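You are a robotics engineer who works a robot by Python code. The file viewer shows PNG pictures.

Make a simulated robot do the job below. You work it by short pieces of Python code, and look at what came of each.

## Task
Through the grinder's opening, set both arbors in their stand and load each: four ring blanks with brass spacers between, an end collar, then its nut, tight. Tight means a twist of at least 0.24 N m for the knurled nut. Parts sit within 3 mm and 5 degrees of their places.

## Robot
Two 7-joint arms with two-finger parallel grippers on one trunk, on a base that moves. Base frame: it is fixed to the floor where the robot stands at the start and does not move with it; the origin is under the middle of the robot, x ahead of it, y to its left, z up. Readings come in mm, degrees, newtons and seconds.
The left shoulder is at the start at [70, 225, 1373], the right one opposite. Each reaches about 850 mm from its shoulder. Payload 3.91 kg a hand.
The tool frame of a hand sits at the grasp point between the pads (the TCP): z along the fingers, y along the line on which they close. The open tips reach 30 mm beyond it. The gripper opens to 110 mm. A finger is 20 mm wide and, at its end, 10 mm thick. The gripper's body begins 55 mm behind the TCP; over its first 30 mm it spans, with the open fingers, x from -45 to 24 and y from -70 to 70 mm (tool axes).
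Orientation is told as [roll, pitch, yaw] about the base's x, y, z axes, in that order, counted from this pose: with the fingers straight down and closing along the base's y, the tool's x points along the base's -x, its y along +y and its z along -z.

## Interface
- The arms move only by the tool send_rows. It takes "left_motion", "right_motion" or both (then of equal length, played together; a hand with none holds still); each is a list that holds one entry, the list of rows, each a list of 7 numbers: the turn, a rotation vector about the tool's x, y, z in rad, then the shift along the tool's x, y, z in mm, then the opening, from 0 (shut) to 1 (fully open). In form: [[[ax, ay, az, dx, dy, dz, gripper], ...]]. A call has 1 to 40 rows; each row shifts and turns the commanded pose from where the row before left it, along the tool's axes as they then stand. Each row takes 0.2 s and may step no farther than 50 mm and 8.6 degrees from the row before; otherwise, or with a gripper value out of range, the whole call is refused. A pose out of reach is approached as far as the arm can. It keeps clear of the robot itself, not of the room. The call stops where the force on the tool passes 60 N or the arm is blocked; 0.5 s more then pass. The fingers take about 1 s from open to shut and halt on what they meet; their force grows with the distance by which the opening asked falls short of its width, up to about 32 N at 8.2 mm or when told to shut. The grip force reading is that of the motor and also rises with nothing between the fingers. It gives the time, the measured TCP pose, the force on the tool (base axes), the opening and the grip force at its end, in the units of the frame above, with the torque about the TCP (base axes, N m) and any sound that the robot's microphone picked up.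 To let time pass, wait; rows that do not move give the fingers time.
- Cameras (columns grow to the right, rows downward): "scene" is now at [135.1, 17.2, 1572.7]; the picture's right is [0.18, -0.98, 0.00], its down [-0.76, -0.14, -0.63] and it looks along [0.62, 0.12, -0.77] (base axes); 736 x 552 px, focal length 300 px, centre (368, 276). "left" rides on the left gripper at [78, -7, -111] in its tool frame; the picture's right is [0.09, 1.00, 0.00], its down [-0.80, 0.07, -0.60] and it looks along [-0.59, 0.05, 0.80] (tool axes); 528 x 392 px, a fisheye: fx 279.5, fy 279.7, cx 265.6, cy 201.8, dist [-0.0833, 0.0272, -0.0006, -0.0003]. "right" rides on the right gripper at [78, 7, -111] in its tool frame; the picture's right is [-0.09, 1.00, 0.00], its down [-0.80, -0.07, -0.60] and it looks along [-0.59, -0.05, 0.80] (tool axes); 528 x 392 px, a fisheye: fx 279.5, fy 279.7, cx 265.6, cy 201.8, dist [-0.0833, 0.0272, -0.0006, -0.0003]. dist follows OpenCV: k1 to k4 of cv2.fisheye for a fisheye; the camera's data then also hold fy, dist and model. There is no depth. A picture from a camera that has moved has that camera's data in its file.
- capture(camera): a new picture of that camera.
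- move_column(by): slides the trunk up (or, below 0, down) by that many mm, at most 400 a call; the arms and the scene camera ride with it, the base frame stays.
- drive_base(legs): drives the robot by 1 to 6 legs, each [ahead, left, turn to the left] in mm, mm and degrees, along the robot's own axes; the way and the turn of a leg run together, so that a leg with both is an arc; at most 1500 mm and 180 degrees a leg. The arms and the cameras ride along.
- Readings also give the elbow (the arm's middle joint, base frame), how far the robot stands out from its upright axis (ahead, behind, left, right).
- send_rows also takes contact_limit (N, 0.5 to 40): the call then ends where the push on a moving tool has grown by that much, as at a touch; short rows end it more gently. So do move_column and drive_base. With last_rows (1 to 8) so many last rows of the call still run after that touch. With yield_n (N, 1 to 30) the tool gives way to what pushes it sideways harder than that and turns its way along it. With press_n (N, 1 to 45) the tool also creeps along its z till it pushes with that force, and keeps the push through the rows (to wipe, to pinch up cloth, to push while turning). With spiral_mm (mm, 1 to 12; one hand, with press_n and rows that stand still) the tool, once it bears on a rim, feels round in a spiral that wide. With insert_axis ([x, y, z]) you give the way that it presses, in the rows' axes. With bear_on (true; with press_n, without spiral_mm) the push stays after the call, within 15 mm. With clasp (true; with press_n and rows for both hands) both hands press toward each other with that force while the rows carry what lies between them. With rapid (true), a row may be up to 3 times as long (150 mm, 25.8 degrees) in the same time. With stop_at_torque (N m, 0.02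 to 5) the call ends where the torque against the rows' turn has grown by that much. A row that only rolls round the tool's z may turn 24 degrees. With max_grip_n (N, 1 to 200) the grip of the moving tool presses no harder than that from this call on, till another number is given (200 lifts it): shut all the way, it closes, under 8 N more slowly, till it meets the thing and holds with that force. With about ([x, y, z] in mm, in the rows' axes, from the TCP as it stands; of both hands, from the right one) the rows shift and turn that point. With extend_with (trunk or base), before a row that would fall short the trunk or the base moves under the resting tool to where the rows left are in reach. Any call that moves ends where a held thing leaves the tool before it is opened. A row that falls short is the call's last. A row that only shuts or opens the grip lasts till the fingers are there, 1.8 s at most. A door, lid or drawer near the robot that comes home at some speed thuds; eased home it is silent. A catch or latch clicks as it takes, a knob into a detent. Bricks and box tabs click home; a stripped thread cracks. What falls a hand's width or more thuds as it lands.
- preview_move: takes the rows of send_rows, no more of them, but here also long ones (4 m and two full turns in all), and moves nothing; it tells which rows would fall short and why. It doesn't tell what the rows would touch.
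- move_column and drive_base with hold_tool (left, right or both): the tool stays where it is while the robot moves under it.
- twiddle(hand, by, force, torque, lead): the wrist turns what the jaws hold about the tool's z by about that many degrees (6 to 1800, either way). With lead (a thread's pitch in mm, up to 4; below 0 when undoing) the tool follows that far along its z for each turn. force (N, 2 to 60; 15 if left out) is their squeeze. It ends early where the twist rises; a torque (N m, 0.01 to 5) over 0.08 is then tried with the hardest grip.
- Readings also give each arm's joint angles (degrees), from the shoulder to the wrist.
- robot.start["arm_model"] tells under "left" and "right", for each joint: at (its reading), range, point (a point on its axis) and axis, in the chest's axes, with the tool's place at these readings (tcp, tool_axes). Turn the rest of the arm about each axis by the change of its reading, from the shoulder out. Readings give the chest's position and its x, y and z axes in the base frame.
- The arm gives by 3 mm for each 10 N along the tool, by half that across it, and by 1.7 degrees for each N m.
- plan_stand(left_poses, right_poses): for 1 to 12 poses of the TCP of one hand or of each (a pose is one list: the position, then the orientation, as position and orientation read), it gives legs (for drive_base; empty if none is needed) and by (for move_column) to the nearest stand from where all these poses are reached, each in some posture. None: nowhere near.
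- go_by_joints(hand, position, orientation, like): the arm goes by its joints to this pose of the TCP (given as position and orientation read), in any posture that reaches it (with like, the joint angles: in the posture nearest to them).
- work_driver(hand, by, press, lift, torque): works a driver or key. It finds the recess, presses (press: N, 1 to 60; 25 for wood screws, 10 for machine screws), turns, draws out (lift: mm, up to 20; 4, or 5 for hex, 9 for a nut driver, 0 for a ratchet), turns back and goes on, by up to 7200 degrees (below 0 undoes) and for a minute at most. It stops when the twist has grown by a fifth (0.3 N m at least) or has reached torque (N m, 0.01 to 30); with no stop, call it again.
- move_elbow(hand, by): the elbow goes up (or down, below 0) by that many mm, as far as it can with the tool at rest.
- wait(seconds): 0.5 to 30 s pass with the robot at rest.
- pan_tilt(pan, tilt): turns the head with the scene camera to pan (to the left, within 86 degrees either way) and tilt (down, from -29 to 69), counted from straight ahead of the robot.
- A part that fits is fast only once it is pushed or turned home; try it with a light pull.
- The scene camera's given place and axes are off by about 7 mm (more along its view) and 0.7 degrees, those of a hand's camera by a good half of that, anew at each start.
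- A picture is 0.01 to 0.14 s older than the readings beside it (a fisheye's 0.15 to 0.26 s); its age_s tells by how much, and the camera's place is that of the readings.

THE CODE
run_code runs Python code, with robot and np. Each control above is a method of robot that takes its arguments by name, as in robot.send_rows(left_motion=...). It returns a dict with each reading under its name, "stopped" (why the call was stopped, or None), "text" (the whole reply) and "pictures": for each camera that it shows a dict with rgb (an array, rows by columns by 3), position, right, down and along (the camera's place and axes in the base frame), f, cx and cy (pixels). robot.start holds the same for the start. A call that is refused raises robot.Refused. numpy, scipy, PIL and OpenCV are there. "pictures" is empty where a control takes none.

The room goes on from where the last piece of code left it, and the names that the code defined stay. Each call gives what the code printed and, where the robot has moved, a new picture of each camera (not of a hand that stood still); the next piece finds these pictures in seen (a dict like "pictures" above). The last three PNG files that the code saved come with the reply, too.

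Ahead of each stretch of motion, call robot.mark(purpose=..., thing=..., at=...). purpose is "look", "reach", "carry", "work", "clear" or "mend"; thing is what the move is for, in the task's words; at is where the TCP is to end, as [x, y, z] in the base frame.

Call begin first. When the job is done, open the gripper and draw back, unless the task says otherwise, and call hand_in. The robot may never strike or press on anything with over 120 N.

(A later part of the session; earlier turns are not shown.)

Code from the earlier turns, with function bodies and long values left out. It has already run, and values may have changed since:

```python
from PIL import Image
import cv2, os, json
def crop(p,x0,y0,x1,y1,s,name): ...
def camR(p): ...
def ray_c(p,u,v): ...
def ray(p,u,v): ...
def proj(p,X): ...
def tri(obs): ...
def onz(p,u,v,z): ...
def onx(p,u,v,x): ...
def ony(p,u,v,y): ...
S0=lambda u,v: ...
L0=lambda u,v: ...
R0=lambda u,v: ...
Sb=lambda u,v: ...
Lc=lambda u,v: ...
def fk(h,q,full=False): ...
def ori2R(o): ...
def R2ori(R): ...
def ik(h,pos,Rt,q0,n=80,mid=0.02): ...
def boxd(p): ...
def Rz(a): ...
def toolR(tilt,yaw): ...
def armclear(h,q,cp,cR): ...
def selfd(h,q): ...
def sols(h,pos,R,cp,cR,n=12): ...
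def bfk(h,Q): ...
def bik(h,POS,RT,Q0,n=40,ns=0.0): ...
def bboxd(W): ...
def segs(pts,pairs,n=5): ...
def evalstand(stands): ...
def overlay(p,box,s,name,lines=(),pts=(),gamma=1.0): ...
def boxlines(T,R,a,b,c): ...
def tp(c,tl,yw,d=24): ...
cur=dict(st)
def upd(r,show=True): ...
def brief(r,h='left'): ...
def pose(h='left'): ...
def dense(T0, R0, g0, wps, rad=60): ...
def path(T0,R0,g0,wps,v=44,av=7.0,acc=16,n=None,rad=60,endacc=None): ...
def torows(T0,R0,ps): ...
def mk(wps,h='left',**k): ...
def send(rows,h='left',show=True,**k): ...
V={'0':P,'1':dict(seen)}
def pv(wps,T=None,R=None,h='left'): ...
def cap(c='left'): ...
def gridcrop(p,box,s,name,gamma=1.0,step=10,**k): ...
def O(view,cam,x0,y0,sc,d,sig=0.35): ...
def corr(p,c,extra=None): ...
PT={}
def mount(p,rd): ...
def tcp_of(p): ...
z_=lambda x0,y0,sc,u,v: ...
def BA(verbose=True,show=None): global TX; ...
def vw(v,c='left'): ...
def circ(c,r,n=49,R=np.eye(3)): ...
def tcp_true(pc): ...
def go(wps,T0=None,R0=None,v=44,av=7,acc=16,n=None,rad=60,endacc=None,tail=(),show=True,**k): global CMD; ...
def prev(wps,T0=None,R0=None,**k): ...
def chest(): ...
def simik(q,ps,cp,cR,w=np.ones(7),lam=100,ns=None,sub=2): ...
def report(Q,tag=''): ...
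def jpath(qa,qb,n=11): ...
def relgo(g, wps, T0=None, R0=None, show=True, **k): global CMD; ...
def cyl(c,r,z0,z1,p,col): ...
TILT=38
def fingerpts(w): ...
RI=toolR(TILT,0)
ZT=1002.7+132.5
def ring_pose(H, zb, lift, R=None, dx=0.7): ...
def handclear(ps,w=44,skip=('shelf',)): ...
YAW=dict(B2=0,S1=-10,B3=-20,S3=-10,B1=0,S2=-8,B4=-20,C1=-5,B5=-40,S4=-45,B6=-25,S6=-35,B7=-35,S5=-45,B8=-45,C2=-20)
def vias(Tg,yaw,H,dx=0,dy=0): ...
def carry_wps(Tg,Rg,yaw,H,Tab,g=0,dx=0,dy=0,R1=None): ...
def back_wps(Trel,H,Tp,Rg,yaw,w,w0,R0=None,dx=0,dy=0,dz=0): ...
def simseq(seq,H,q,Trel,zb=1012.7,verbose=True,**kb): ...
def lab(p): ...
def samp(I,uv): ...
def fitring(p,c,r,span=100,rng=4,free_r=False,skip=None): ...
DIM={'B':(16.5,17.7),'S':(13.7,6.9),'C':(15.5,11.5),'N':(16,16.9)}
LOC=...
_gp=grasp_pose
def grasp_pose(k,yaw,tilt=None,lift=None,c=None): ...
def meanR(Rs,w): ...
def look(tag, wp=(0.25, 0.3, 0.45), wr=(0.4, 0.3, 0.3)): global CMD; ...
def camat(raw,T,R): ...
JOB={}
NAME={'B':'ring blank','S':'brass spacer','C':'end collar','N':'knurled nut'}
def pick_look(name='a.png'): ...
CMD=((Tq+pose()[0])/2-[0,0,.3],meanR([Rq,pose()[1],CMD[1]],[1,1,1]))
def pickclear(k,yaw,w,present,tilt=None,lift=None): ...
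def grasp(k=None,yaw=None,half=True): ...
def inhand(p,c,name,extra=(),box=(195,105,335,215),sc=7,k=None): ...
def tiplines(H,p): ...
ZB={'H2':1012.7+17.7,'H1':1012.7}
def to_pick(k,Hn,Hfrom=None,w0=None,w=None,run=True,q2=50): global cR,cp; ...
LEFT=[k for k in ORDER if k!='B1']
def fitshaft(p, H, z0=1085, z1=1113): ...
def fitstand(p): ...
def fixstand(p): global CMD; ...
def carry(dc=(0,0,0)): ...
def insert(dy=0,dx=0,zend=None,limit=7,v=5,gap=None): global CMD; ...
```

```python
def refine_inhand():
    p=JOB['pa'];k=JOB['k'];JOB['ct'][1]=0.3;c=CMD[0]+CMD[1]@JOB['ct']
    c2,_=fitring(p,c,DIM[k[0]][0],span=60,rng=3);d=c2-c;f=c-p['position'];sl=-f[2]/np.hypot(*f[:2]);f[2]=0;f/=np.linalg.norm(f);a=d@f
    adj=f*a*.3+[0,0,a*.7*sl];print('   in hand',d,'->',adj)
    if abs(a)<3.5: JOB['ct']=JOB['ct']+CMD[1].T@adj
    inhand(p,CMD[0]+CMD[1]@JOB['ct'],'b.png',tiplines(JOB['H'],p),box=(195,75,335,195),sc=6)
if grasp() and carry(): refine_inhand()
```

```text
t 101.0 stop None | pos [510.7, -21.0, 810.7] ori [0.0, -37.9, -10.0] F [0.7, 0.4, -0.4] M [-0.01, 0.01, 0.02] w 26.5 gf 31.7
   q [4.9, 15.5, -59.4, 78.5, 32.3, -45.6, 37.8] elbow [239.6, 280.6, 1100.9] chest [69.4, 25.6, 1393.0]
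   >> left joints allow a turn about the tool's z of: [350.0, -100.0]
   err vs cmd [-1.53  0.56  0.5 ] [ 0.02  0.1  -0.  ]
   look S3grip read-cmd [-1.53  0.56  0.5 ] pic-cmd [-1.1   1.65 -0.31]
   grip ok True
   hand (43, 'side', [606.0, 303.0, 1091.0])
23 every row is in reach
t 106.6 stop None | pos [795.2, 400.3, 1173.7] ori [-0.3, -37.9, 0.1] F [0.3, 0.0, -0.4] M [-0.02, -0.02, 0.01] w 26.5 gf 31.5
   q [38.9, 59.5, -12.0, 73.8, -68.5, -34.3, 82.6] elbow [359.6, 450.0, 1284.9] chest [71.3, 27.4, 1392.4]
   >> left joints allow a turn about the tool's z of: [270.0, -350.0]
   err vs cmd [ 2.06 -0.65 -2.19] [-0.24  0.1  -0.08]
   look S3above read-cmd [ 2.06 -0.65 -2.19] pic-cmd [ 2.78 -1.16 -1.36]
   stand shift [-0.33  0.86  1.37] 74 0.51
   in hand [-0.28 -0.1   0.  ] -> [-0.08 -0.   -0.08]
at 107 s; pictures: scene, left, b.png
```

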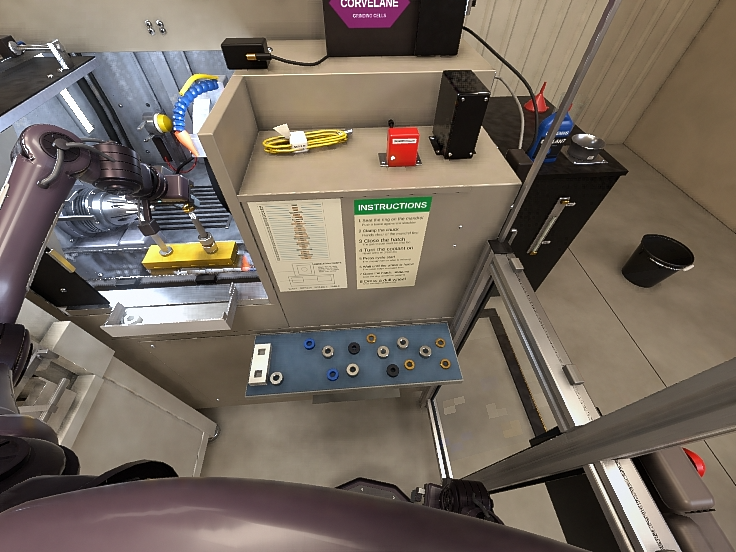

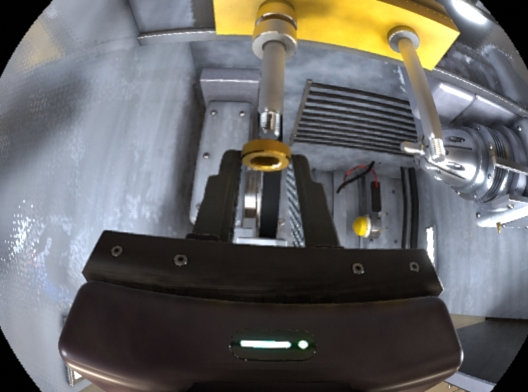

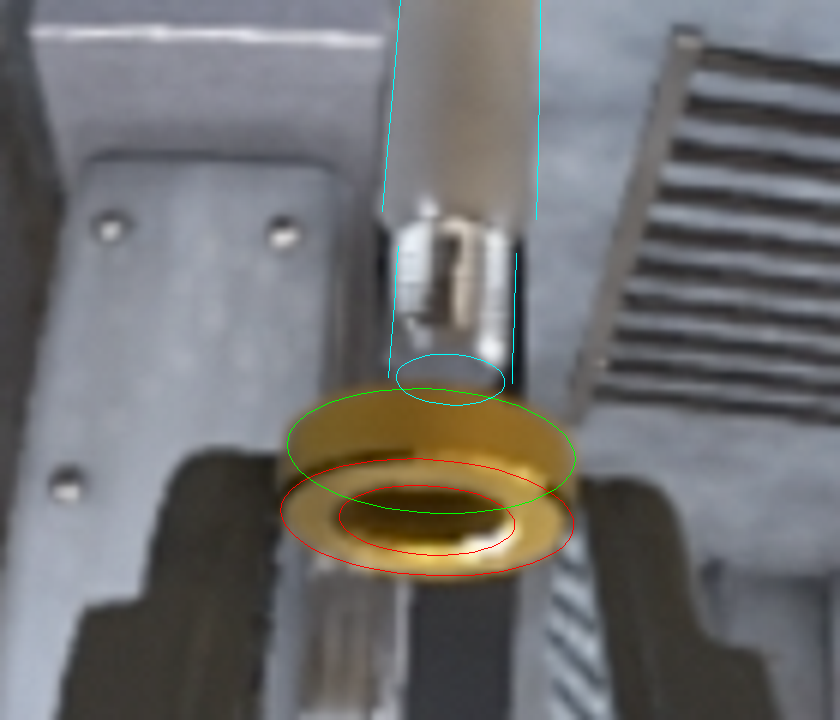

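```python
p=camat(cap(),*CMD);print(tcp_of(cap())[0]-CMD[0]);print(fitstand(p))
L=tiplines(PT['H2'],p)+tiplines(PT['H1'],p)+[(np.linspace(PT[a],PT[b],30),'red') for a,b in(('sBR','sBL'),('sFR','sBR'),('sFL','sBL'))]
overlay(p,(195,0,475,185),5,'a.png',L)
```

```text
[0.58 0.42 1.29]
(array([-0.19,  0.02,  0.3 ]), 73, np.float64(0.45441622887990546))
at 107 s; pictures: a.png
```

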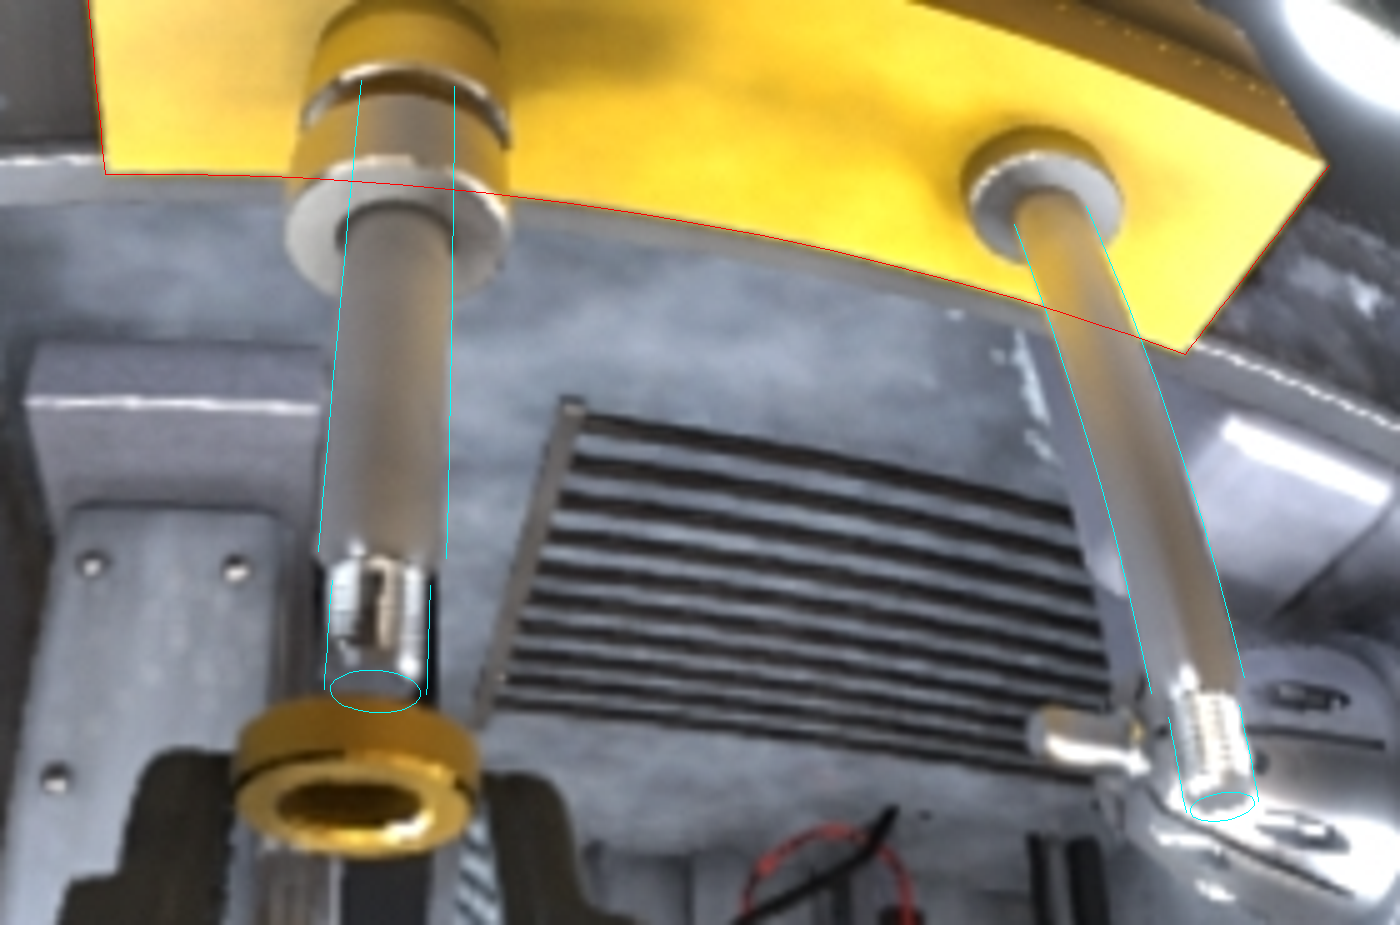

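```python
TL={'B2':30};LF={'B2':7.};YAW['B2']=-70
def grasp_pose(k,yaw,tilt=None,lift=None,c=None): return _gp(k,yaw,TL.get(k,TILT) if tilt is None else tilt,LF.get(k,lift),LOC[k] if c is None else c)
_v=vias
def vias(Tg,yaw,H,dx=0,dy=0):
    vs=_v(Tg,yaw,H,dx,dy)
    if yaw<-55 and Tg[1]>150:
        vs[0]=(np.array([520,235,915.]),toolR(33,yaw*.68));vs[1]=(vs[1][0]+[-12,0,0],toolR(TILT-3,yaw*.25-6))
    return vs
if insert(dy=-0.5):
    to_pick('B2','H2',w=43,run=False)
```

```text
t 110.8 stop None | pos [793.5, 401.2, 1089.4] ori [-0.3, -37.9, 0.1] F [0.9, 0.6, -0.1] M [-0.01, -0.02, 0.0] w 26.5 gf 31.6
   q [28.3, 58.2, -13.6, 72.6, -54.2, -30.7, 76.5] elbow [340.9, 449.1, 1261.3] chest [71.3, 27.4, 1392.4]
   >> left joints allow a turn about the tool's z of: [270.0, -350.0]
   err vs cmd [0.28 0.55 1.93] [-0.24  0.1  -0.08]
   look S3down read-cmd [0.28 0.55 1.93] pic-cmd [-0.26  1.12  1.01]
   stand shift [ 0.41  0.95 -0.28] 73 0.19
   ring top [ 805.1  400.6 1064.9] underside 1058.0 seat 1055.7
   seated True
B2 s=50 end [ 32.  59. -17.  71. -55. -30.  77.] min margin 12 j5 max j2 74 clear 88 elbow [ 347.  450. 1266.]
   hand (24, 'tray', [530.0, 245.0, 847.0]) pick clearance (np.float64(7.422137271778379), 'holder')
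19 every row is in reach
NOT RUN
at 111 s; pictures: scene, left, c.png
```

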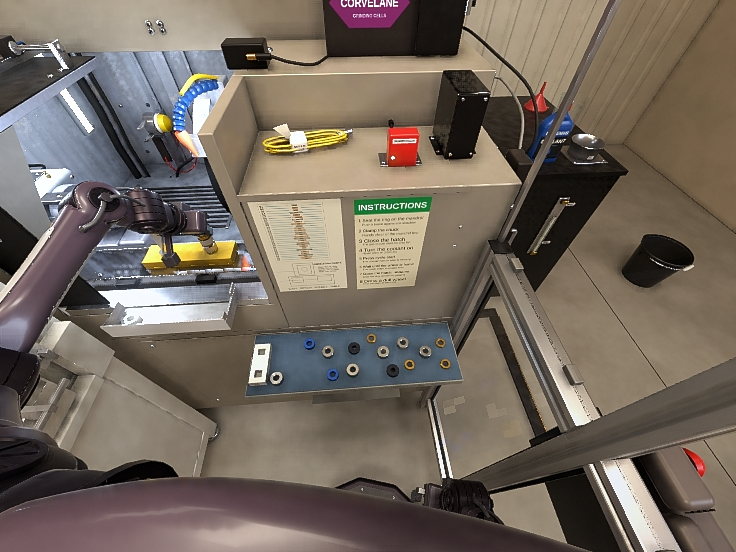

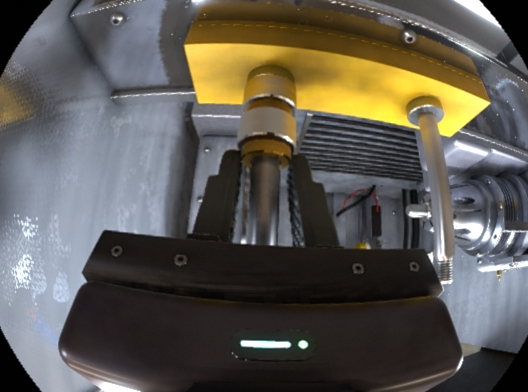

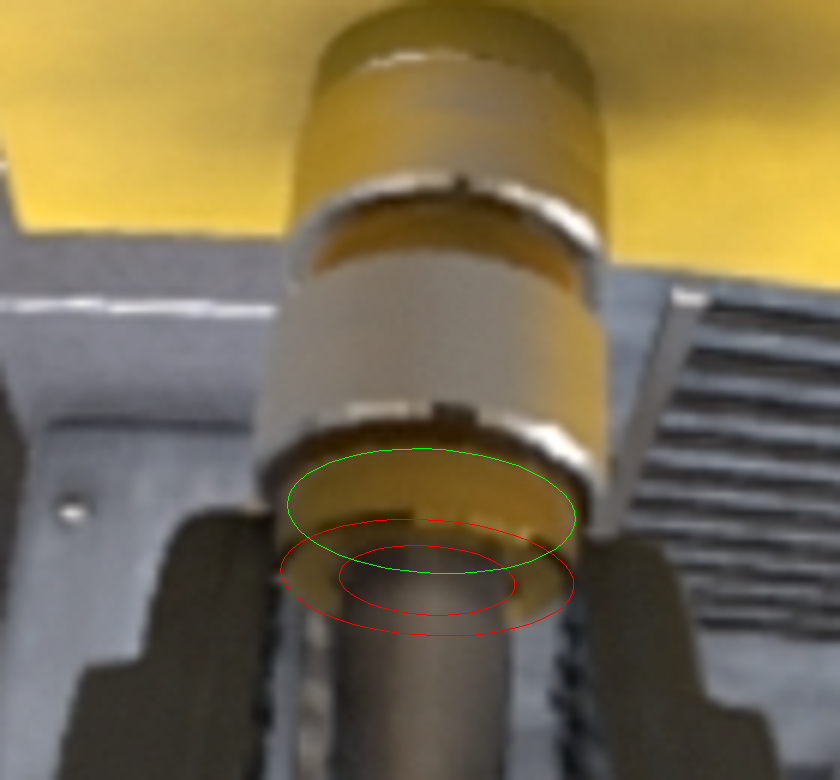

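```python
to_pick('B2','H2',w=43)
```

```text
B2 s=50 end [ 32.  59. -17.  71. -55. -30.  77.] min margin 12 j5 max j2 74 clear 88 elbow [ 347.  450. 1266.]
   hand (24, 'tray', [530.0, 245.0, 847.0]) pick clearance (np.float64(7.422137271778379), 'holder')
19 every row is in reach
t 116.2 stop None | pos [529.2, 245.6, 847.0] ori [0.0, -30.0, -70.0] F [-0.3, -0.4, 0.5] M [-0.01, -0.02, 0.0] w 42.3 gf 0.1
   q [-9.7, 45.6, -8.6, 83.6, -54.1, -11.9, 12.7] elbow [226.8, 437.5, 1179.0] chest [69.7, 27.6, 1394.0]
   >> left joints allow a turn about the tool's z of: [210.0, -210.0]
   err vs cmd [-0.97  0.87  0.32] [ 0.  0. -0.]
   look B2pre read-cmd [-0.97  0.87  0.32] pic-cmd [-0.19  2.33  0.41]
   fit B2 [520.69 247.76 797.2 ] shift [-12.91  12.46   0.  ]
at 116 s; pictures: scene, left, a.png
```

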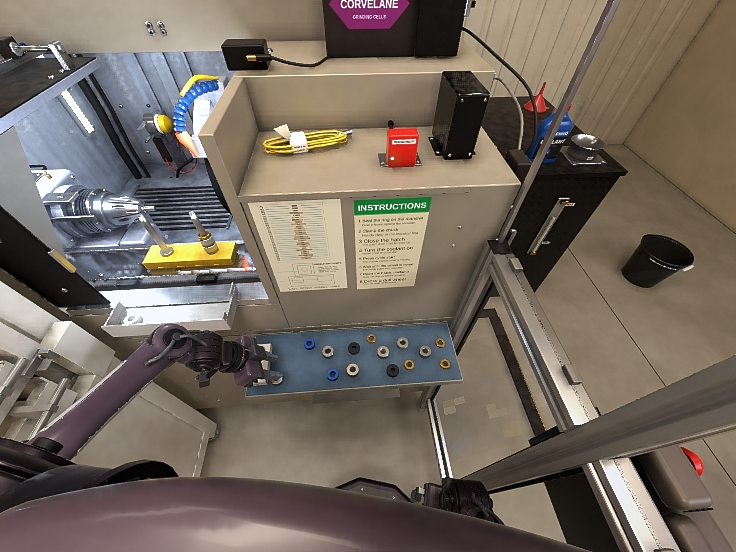

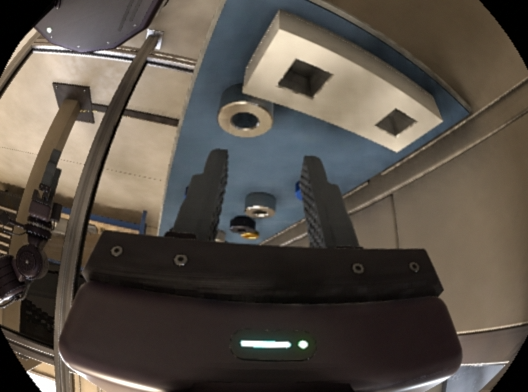

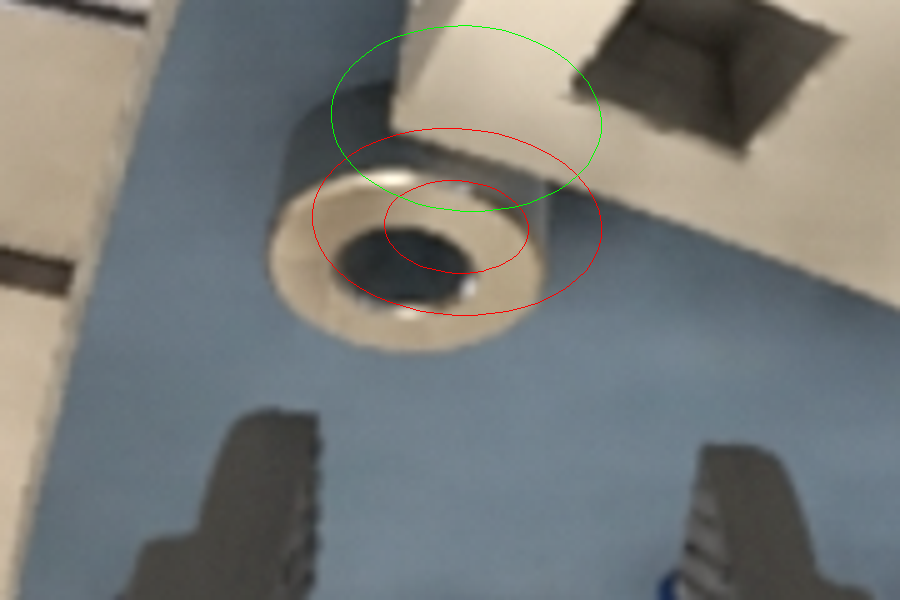

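```python
p=camat(cap(),*CMD);g=onz(p,245,118,797.2);c,r_=fitring(p,g,16.5,free_r=True,rng=3);print('now',g,c,r_)
for t,uv in (('B2pre',None),('S1pre',(380,138)),('S1grip',(391,181)),('B3pre',(405,79))):
    if uv is None: continue
    q=corr(V[t]['left'],'left');g2_=onz(q,*uv,797.2);print(t,g2_,fitring(q,g2_,16.5,rng=3)[0])
b=c.copy();b[2]=779.5
overlay(p,(170,10,450,180),5,'a.png',[(circ(c,16.5),'red'),(circ(c,8.2),'red'),(circ(b,16.5),'lime'),(circ(LOC['B2'],16.5),'yellow'),(np.linspace(PT['hFR'],PT['hFL'],5),'cyan'),(np.linspace(PT['hFR'],PT['hFR']+[110,.6,0],9),'cyan')]+[(circ(LOC[k],DIM[k[0]][0]),'red') for k in LEFT if k!='B2'],gamma=.8)
fs=sorted(f for f in os.listdir('pics') if f.endswith('scene.png'));print(fs[-12:])
im=Image.new('RGB',(1600,900))
for i,f in enumerate(fs[-12:]): im.paste(Image.open('pics/'+f).crop((244,355,304,400)).resize((400,300),Image.BICUBIC),(400*(i%4),300*(i//4)))
im.save('b.png')
```

```text
now [517.56 240.41 797.2 ] [518.35 237.67 797.2 ] 16.14096246519487
S1pre [513.6  237.41 797.2 ] [517.27 239.   797.2 ]
S1grip [512.58 237.08 797.2 ] [515.15 238.66 797.2 ]
B3pre [515.85 236.66 797.2 ] [516.74 237.64 797.2 ]
['069_scene.png', '072_scene.png', '076_scene.png', '079_scene.png', '083_scene.png', '086_scene.png', '090_scene.png', '096_scene.png', '102_scene.png', '108_scene.png', '114_scene.png', '118_scene.png']
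at 116 s; pictures: a.png, b.png
```

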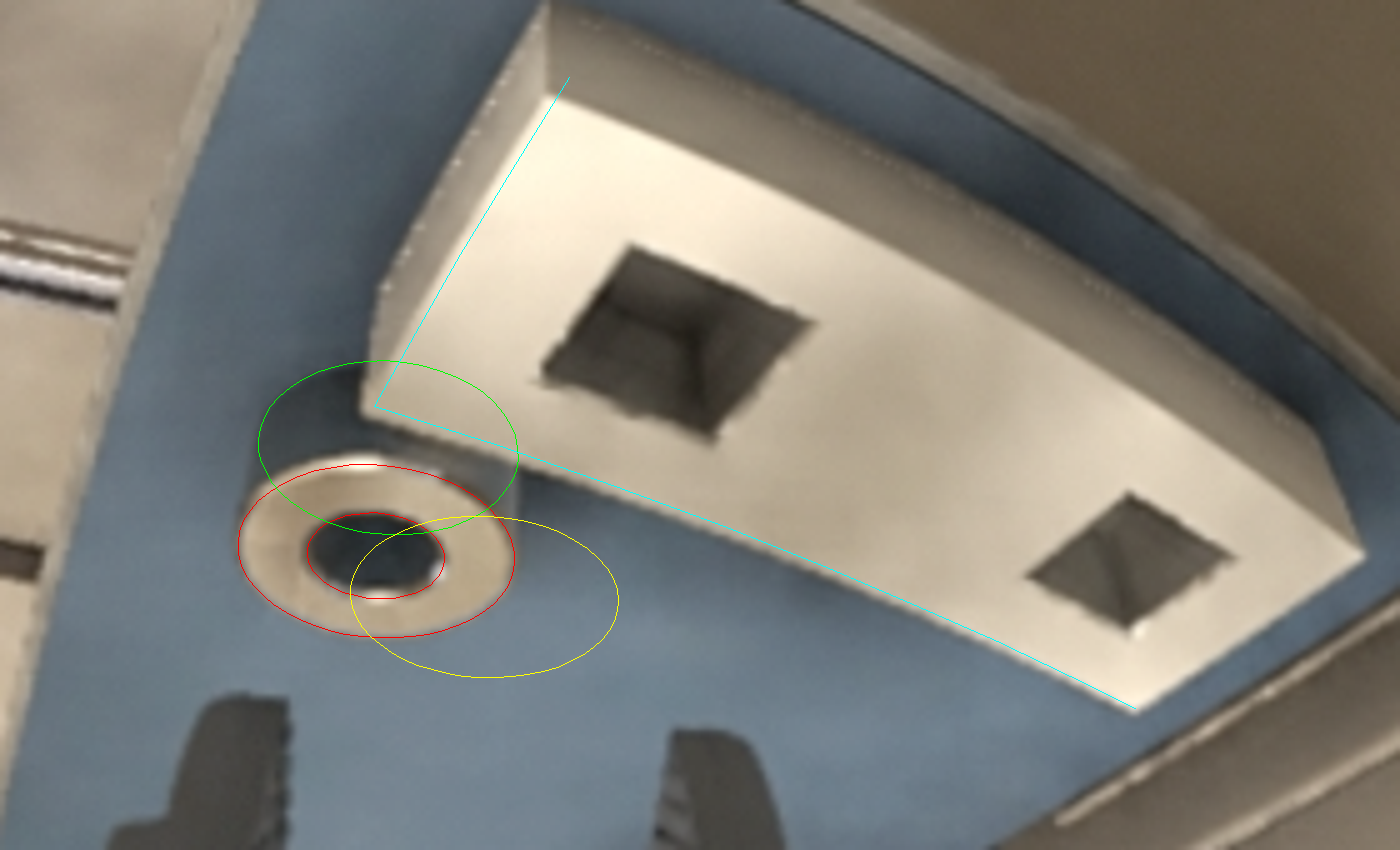

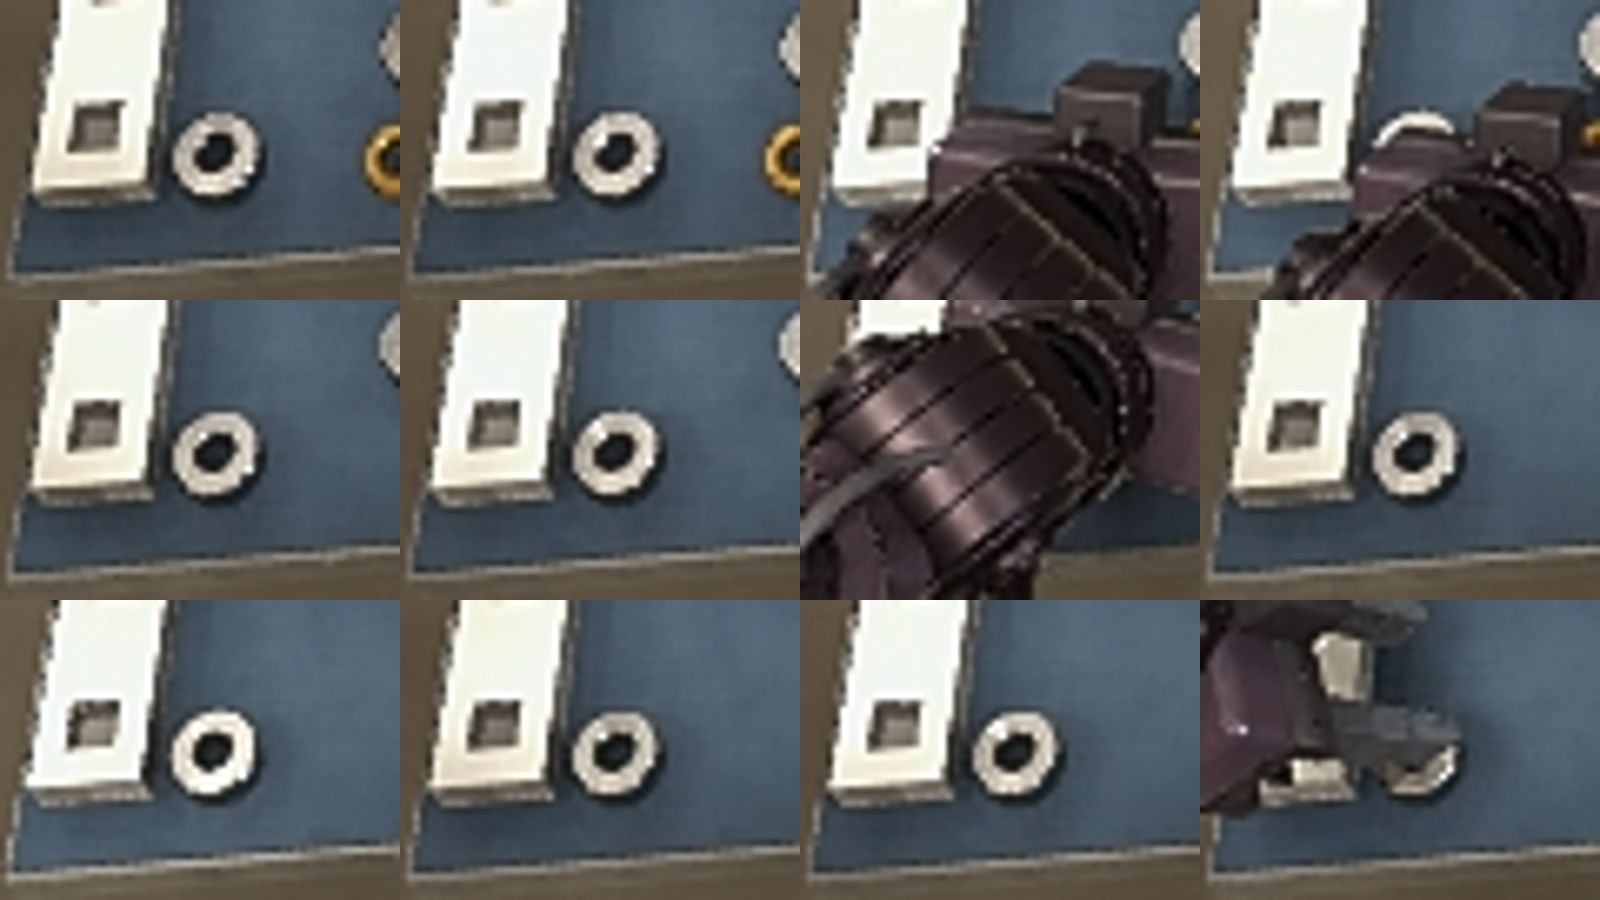

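```python
c,_=fitring(p,c,16.5,rng=2);LOC['B2']=c+[0,.4,0];JOB['c']=LOC['B2'].copy();print(LOC['B2'])
YAW['B2']=-74;cl=pickclear('B2',-74,43,LEFT);print(cl,handclear([(*grasp_pose('B2',-74),0)]))
JOB['tilt']=30
if cl[0]>4.5:
    Tg,Rg=grasp_pose('B2',-74);JOB.update(Tg=Tg,Rg=Rg,cg=LOC['B2'])
    robot.mark(purpose='reach',thing='ring blank',at=Tg.round(1).tolist())
    r=go([(Tg+[0,0,19],Rg,43,5),(Tg,Rg,43)],v=12,acc=7,endacc=5,tail=(0,))
    JOB['pg']=look('B2grip');inhand(JOB['pg'],JOB['cg'],'a.png',box=(175,75,365,205),sc=5)
    if abs(cur['left_width']-33)<2 and np.linalg.norm(cur['left_force'])<6 and carry(): refine_inhand()
```

```text
[518.24 238.52 797.2 ]
(np.float64(6.770673186132576), 'holder') (33, 'tray', [516.0, 245.0, 817.0])
t 118.6 stop None | pos [515.9, 245.1, 817.3] ori [0.2, -29.7, -74.2] F [0.4, 0.4, -0.2] M [-0.02, -0.02, 0.01] w 33.2 gf 32.3
   q [-8.1, 44.2, -12.5, 78.2, -52.4, -10.0, 5.8] elbow [229.4, 430.4, 1176.3] chest [69.8, 27.6, 1394.0]
   >> left joints allow a turn about the tool's z of: [200.0, -230.0]
   err vs cmd [-0.4  -0.19 -0.18] [ 0.34 -0.08 -0.1 ]
   look B2grip read-cmd [-0.4  -0.19 -0.18] pic-cmd [-1.38  0.82  0.05]
   hand (43, 'tray', [566.0, 267.0, 1047.0])
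22 every row is in reach
t 123.9 stop None | pos [800.6, 401.3, 1181.6] ori [0.1, -29.8, -0.2] F [-0.1, -0.2, -0.6] M [0.0, 0.02, 0.01] w 33.2 gf 32.1
   q [58.8, 59.4, -31.6, 62.2, -76.6, -30.5, 86.4] elbow [392.1, 439.6, 1324.6] chest [71.4, 27.8, 1392.4]
   >> left joints allow a turn about the tool's z of: [270.0, -350.0]
   err vs cmd [ 2.63  0.35 -1.53] [ 0.09  0.2  -0.15]
   look B2above read-cmd [ 2.63  0.35 -1.53] pic-cmd [ 2.88  0.35 -0.02]
   stand shift [-0.28 -0.2   0.78] 74 0.4
   in hand [ 0.36 -0.49  0.  ] -> [0.1  0.   0.13]
at 124 s; pictures: scene, left, a.png, b.png
```

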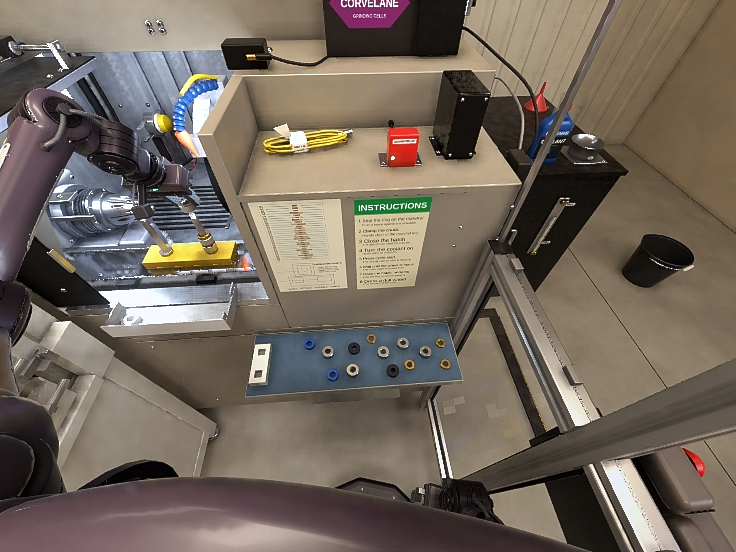

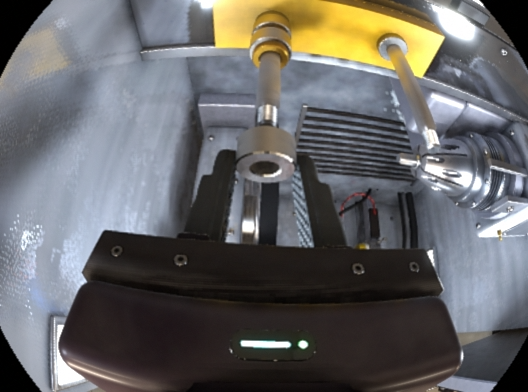

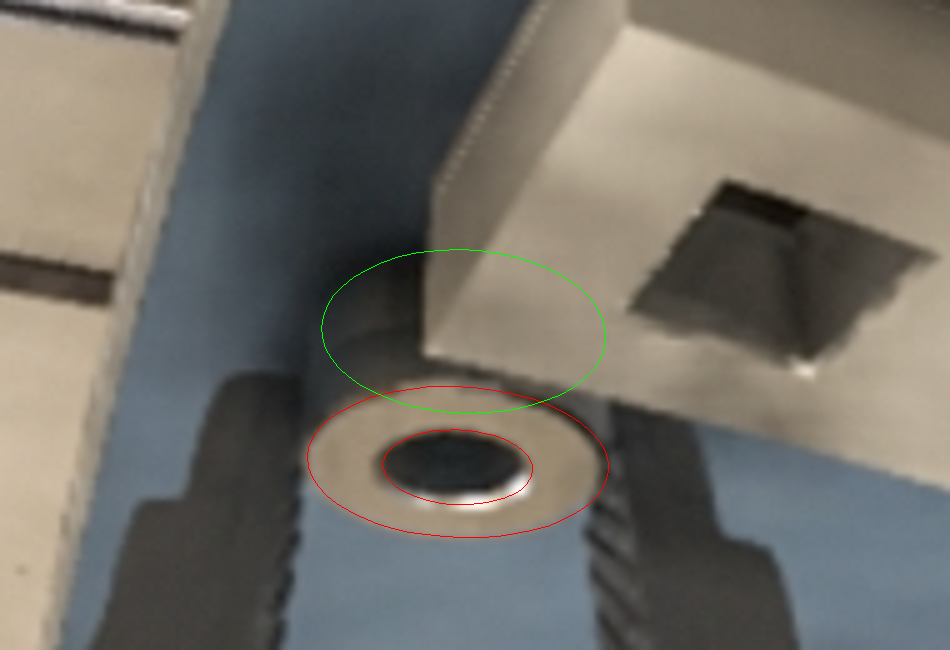

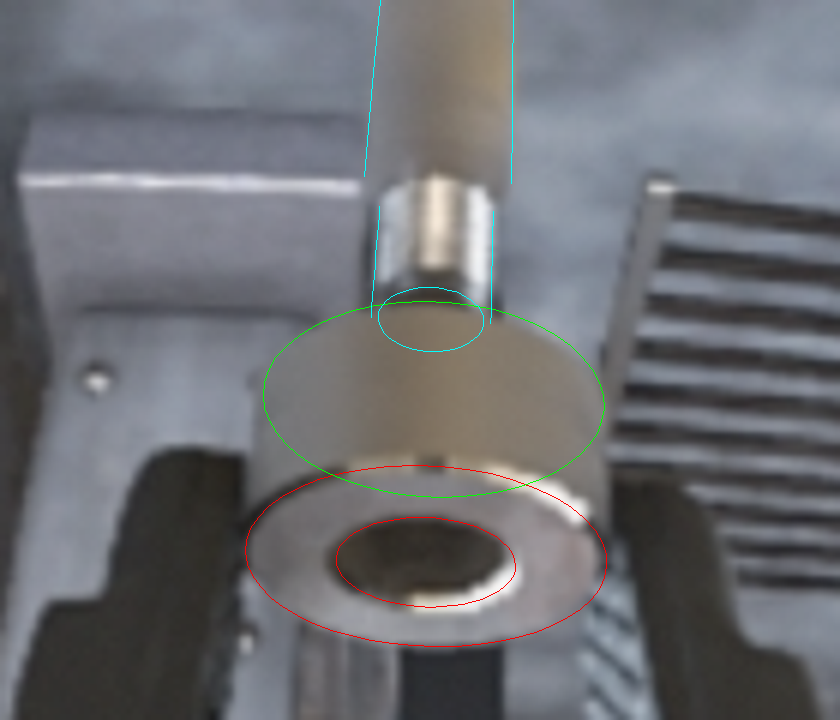

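```python
if insert():
    JOB.pop('tilt');to_pick('S2','H2')
```

```text
t 127.9 stop None | pos [796.7, 400.3, 1103.9] ori [0.3, -30.0, -0.4] F [0.4, 1.4, 2.8] M [0.1, 0.0, 0.02] w 33.2 gf 32.0
   q [48.0, 59.4, -32.6, 63.2, -64.4, -27.4, 83.2] elbow [378.0, 442.2, 1297.3] chest [70.3, 28.4, 1393.6]
   >> left joints allow a turn about the tool's z of: [280.0, -350.0]
   err vs cmd [-1.17 -0.34  3.  ] [ 0.26 -0.   -0.25]
   look B2down read-cmd [-1.17 -0.34  3.  ] pic-cmd [-1.85  0.74  3.16]
   stand shift [-0.32  1.4   0.31] 77 0.28
   ring top [ 804.71  399.82 1082.82] underside 1065.1 seat 1062.7
   seated True
S2 s=0 end [ 36.  62. -24.  72. -55. -27.  82.] min margin 15 j5 max j2 100 clear 149 elbow [ 349.  459. 1286.]
   hand (18, 'wallR', [611.0, -24.0, 839.0]) pick clearance (np.float64(10.479793699374998), 'N1')
20 every row is in reach
t 133.5 stop None | pos [611.9, -25.4, 839.6] ori [-0.3, -37.8, -7.5] F [-0.5, 1.1, 0.0] M [0.01, 0.01, -0.01] w 39.2 gf 0.1
   q [28.8, 21.4, -72.3, 72.2, 5.5, -52.6, 74.4] elbow [351.8, 283.0, 1142.2] chest [70.4, 24.8, 1391.7]
   >> left joints allow a turn about the tool's z of: [340.0, -140.0]
   err vs cmd [ 0.55 -1.17  0.67] [-0.21  0.23  0.32]
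   look S2pre read-cmd [ 0.55 -1.17  0.67] pic-cmd [ 0.61 -0.47  0.68]
   fit S2 [625.67 -25.14 786.4 ] shift [-0.52  1.17  0.  ]
at 134 s; pictures: scene, left, c.png, a.png
```

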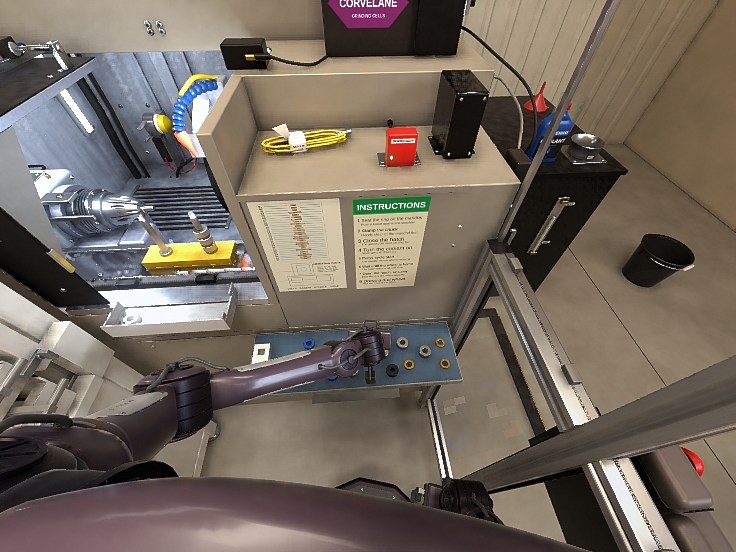

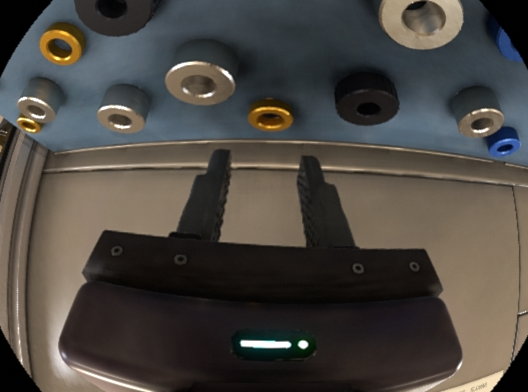

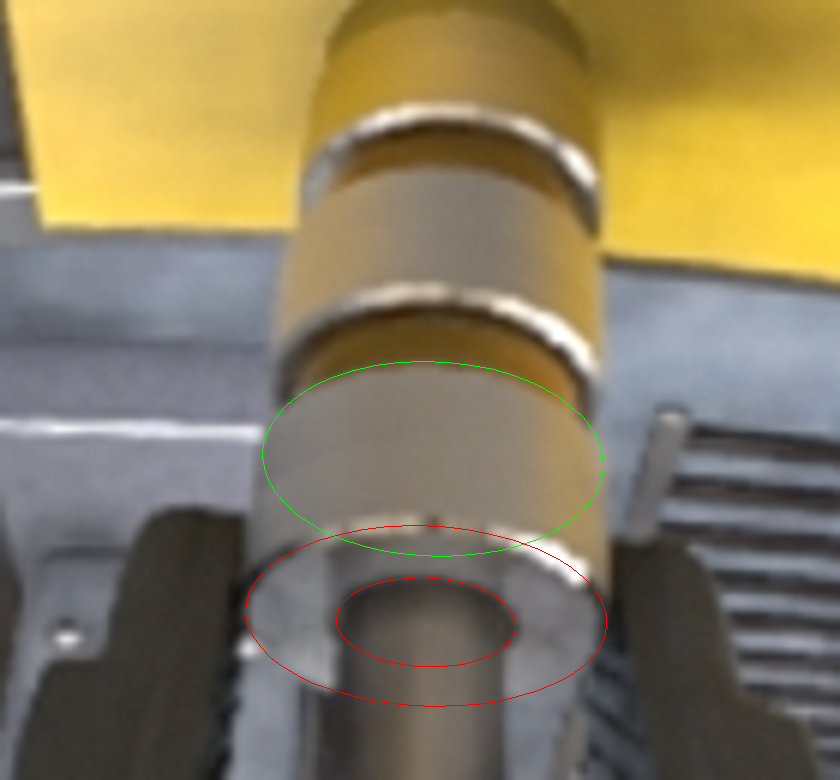

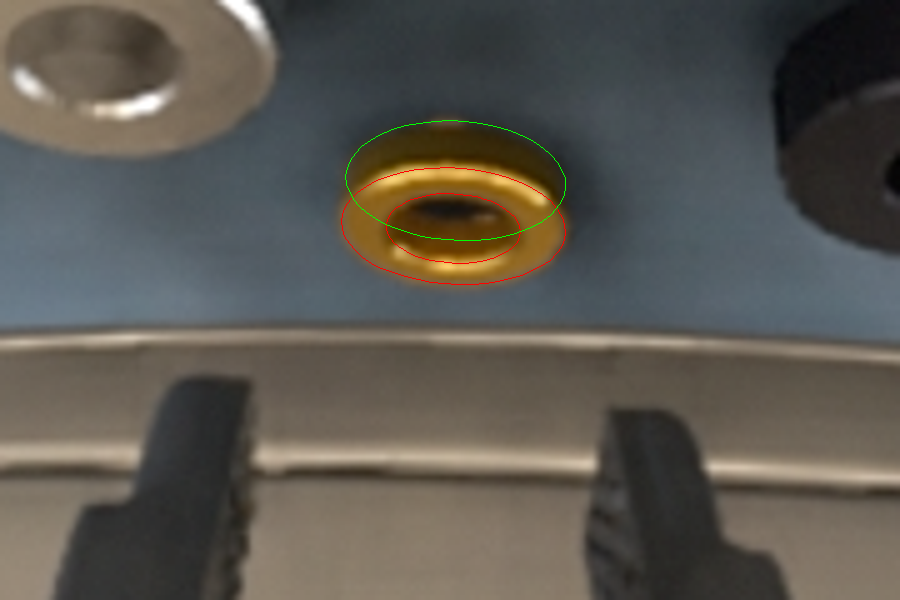

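```python
ZB['H2']=1083.3;JOB['zb']=1083.3
cp,cR=chest();k='S2';Tg,Rg=grasp_pose(k,YAW[k],lift=.9);H=PT['H2'];Tab=ring_pose(H,ZT+10,.9);Tl=ring_pose(H,1083,.9)
for dx,dy in ((0,0),(15,-10),(25,-20),(-15,10),(-30,25)):
    ps=path(Tg,Rg,0,carry_wps(Tg,Rg,YAW[k],H,Tab,dx=dx,dy=dy)+[(Tl,RI,0)],v=14)
    Q=simik(cur['left_joint angles'],path(*CMD,0,[(Tg,Rg,0)],v=14)+ps,cp,cR);report(Q,str((dx,dy)));print('    ',handclear(ps[7:-8],30))
```

```text
(0, 0) end [ 37.  63. -25.  72. -55. -26.  83.] min margin 16 j5 max j2 100 clear 150 elbow [ 349.  457. 1289.]
     (39, 'wallR', [592.0, 32.0, 883.0])
(15, -10) end [ 38.  63. -26.  72. -55. -26.  83.] min margin 17 j5 max j2 93 clear 145 elbow [ 349.  458. 1291.]
     (26, 'side', [615.0, 285.0, 1084.0])
(25, -20) end [ 38.  64. -27.  72. -55. -26.  83.] min margin 17 j5 max j2 88 clear 136 elbow [ 349.  458. 1291.]
     (12, 'wallR', [630.0, 281.0, 1089.0])
(-15, 10) end [ 36.  62. -23.  72. -56. -27.  82.] min margin 16 j5 max j2 106 clear 152 elbow [ 349.  456. 1285.]
     (39, 'wallR', [591.0, 32.0, 883.0])
(-30, 25) end [ 35.  61. -20.  72. -56. -28.  80.] min margin 15 j5 max j2 111 clear 154 elbow [ 349.  453. 1279.]
     (39, 'wallR', [592.0, 32.0, 883.0])
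at 134 s; pictures: none, as the robot has not moved
```

```python
def nullmove(q,dz):
    q=np.array(q,float);T0,A0,p0,_=fk('left',q,True);z0=p0[3,2]
    for it in range(400):
        T,A,pts,ax=fk('left',q,True)
        if abs(pts[3,2]-z0)>=abs(dz): break
        J=np.vstack([np.cross(ax,T-pts).T,200*ax.T]);n=np.linalg.svd(J)[2][-1]
        gz=np.cross(ax[:3],pts[3]-pts[:3])[:,2]@n[:3]
        q,_=ik('left',T0,A0,q+n*np.sign(gz*dz)*1.0)
    return q
ps=path(*CMD,0,[(Tg,Rg,0)],v=14)+path(Tg,Rg,0,carry_wps(Tg,Rg,YAW[k],H,Tab)+[(Tl,RI,0)],v=14)
for dz in (-8,-15,-22):
    q=nullmove(cur['left_joint angles'],dz);report(simik(q,ps,cp,cR),str((dz,q.round().tolist())))
```

```text
(-8, [26.0, 20.0, -68.0, 72.0, 9.0, -52.0, 68.0]) end [-56. 120.  21.  78. -22.   2. 127.] min margin 10 j1 max j2 120 clear 150 elbow [ 386.  439. 1465.]
(-15, [23.0, 19.0, -64.0, 72.0, 11.0, -52.0, 62.0]) end [-60. 117.  29.  77. -26.   1. 123.] min margin 6 j1 max j2 117 clear 150 elbow [ 380.  449. 1451.]
(-22, [20.0, 17.0, -60.0, 72.0, 14.0, -51.0, 56.0]) end [ 34.  60. -17.  71. -57. -30.  79.] min margin 13 j5 max j2 75 clear 150 elbow [ 348.  450. 1273.]
at 134 s; pictures: none, as the robot has not moved
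```

```python
robot.mark(purpose='reach',thing='brass spacer (elbow lower for the carry)',at=Tg.round(1).tolist())
r=robot.move_elbow(hand='left',by=-30);upd(r)
cp,cR=chest();Q=simik(cur['left_joint angles'],ps,cp,cR);report(Q)
pick_look()
if Q[:,1].max()<80 and np.linalg.norm(JOB['c']-LOC['S2'])<3 and grasp() and carry(): refine_inhand()
```

```text
t 134.6 stop None | pos [611.7, -25.6, 839.5] ori [-0.4, -37.9, -7.5] F [0.2, -0.3, 0.1] M [0.02, 0.0, -0.01] w 39.2 gf 0.1
   q [19.2, 16.4, -58.5, 71.6, 14.9, -50.3, 53.6] elbow [309.9, 266.5, 1117.8] chest [70.1, 24.6, 1392.2]
 end [ 32.  57. -12.  71. -58. -33.  76.] min margin 11 j5 max j2 66 clear 150 elbow [ 348.  443. 1262.]
   look S2pre read-cmd [-0.09 -0.81  0.07] pic-cmd [-0.18 -0.2   0.14]
   fit S2 [628.22 -26.67 786.4 ] shift [ 2.03 -0.35  0.  ]
t 136.6 stop None | pos [616.1, -25.3, 810.6] ori [-0.1, -38.4, -8.0] F [0.6, -0.1, 0.2] M [-0.01, 0.0, 0.02] w 26.1 gf 31.9
   q [20.0, 13.6, -59.3, 63.5, 15.2, -44.7, 54.2] elbow [309.9, 252.1, 1117.9] chest [70.2, 24.7, 1392.2]
   >> left joints allow a turn about the tool's z of: [340.0, -90.0]
   err vs cmd [ 0.08 -0.35  0.4 ] [-0.13 -0.39 -0.06]
   look S2grip read-cmd [ 0.08 -0.35  0.4 ] pic-cmd [ 0.1  -0.12 -0.53]
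   grip ok True
   hand (39, 'low', [592.0, 33.0, 883.0])
22 every row is in reach
t 142.2 stop None | pos [796.9, 399.6, 1176.8] ori [0.2, -37.7, -0.1] F [0.1, 0.6, -0.1] M [0.01, -0.02, -0.01] w 26.5 gf 32.3
   q [39.5, 58.6, -11.1, 73.1, -69.1, -35.7, 81.7] elbow [362.1, 446.3, 1282.4] chest [71.1, 26.7, 1392.5]
   >> left joints allow a turn about the tool's z of: [270.0, -350.0]
   err vs cmd [ 2.44 -1.35  0.97] [0.16 0.3  0.02]
   look S2above read-cmd [ 2.44 -1.35  0.97] pic-cmd [ 1.93 -0.85 -0.14]
   stand shift [-1.57  0.21  0.53] 69 0.4
   in hand [0.11 0.1  0.  ] -> [0.04 0.   0.04]
at 142 s; pictures: scene, left, a.png, b.png
```

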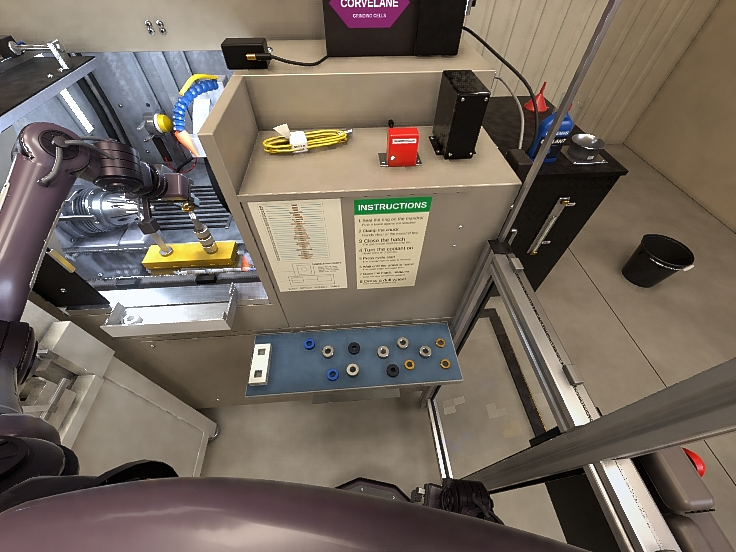

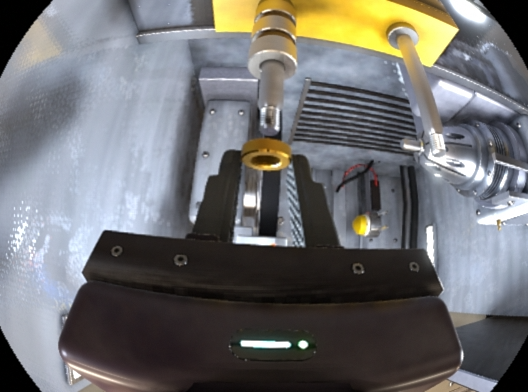

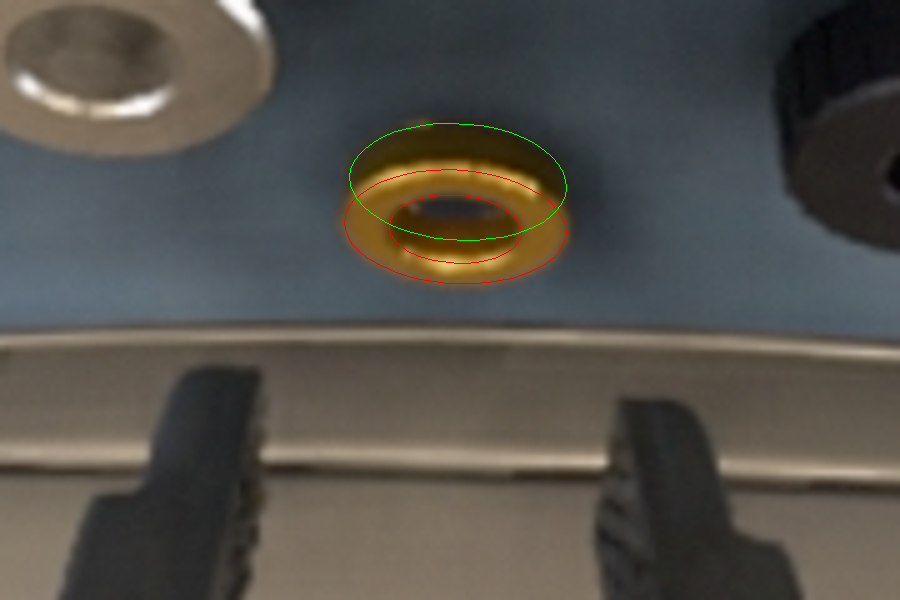

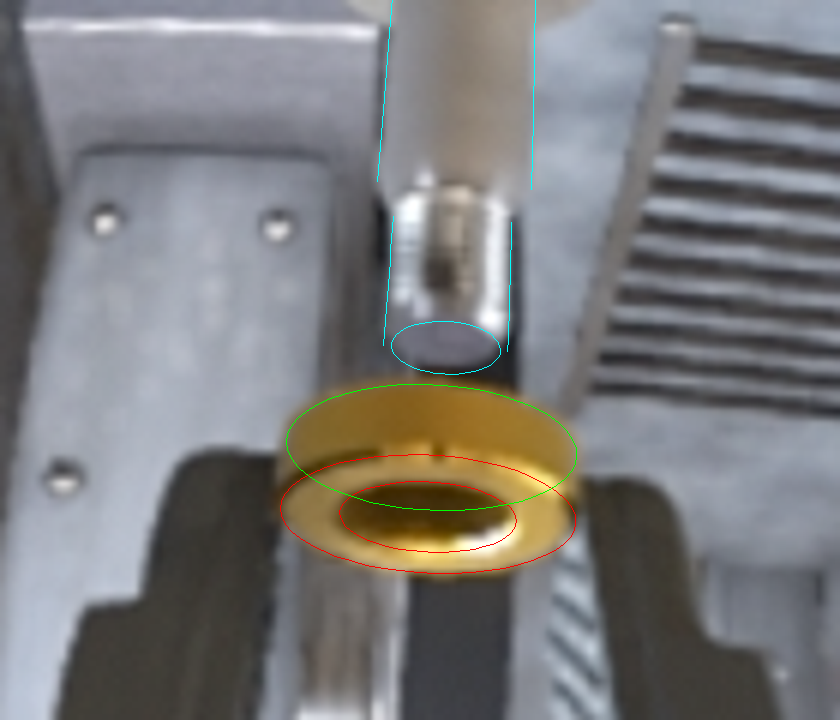

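```python
if insert(dx=0.7):
    ZB['H2']+=0.7;to_pick('B4','H2',run=False)
```

```text
t 145.5 stop None | pos [793.3, 400.3, 1115.8] ori [0.0, -38.2, -0.1] F [0.4, 0.3, -0.1] M [0.05, -0.05, -0.01] w 26.5 gf 31.4
   q [30.2, 58.4, -11.5, 73.8, -58.2, -32.7, 77.8] elbow [343.3, 447.1, 1263.7] chest [71.2, 26.9, 1392.5]
   >> left joints allow a turn about the tool's z of: [270.0, -350.0]
   err vs cmd [-1.13 -0.35  0.91] [-0.  -0.2 -0.1]
   look S2down read-cmd [-1.13 -0.35  0.91] pic-cmd [-1.01  0.7   0.54]
   stand shift [-0.81  0.45 -0.45] 76 0.22
   ring top [ 805.65  400.71 1092.2 ] underside 1085.3 seat 1083.3
   seated True
B4 s=50 end [ 31.  55.  -7.  72. -61. -37.  74.] min margin 7 j5 max j2 71 clear 151 elbow [ 352.  439. 1254.]
   hand (35, 'tray', [547.0, 274.0, 1039.0]) pick clearance (np.float64(14.562614664820165), 'C1')
18 every row is in reach
NOT RUN
at 145 s; pictures: scene, left, c.png
```

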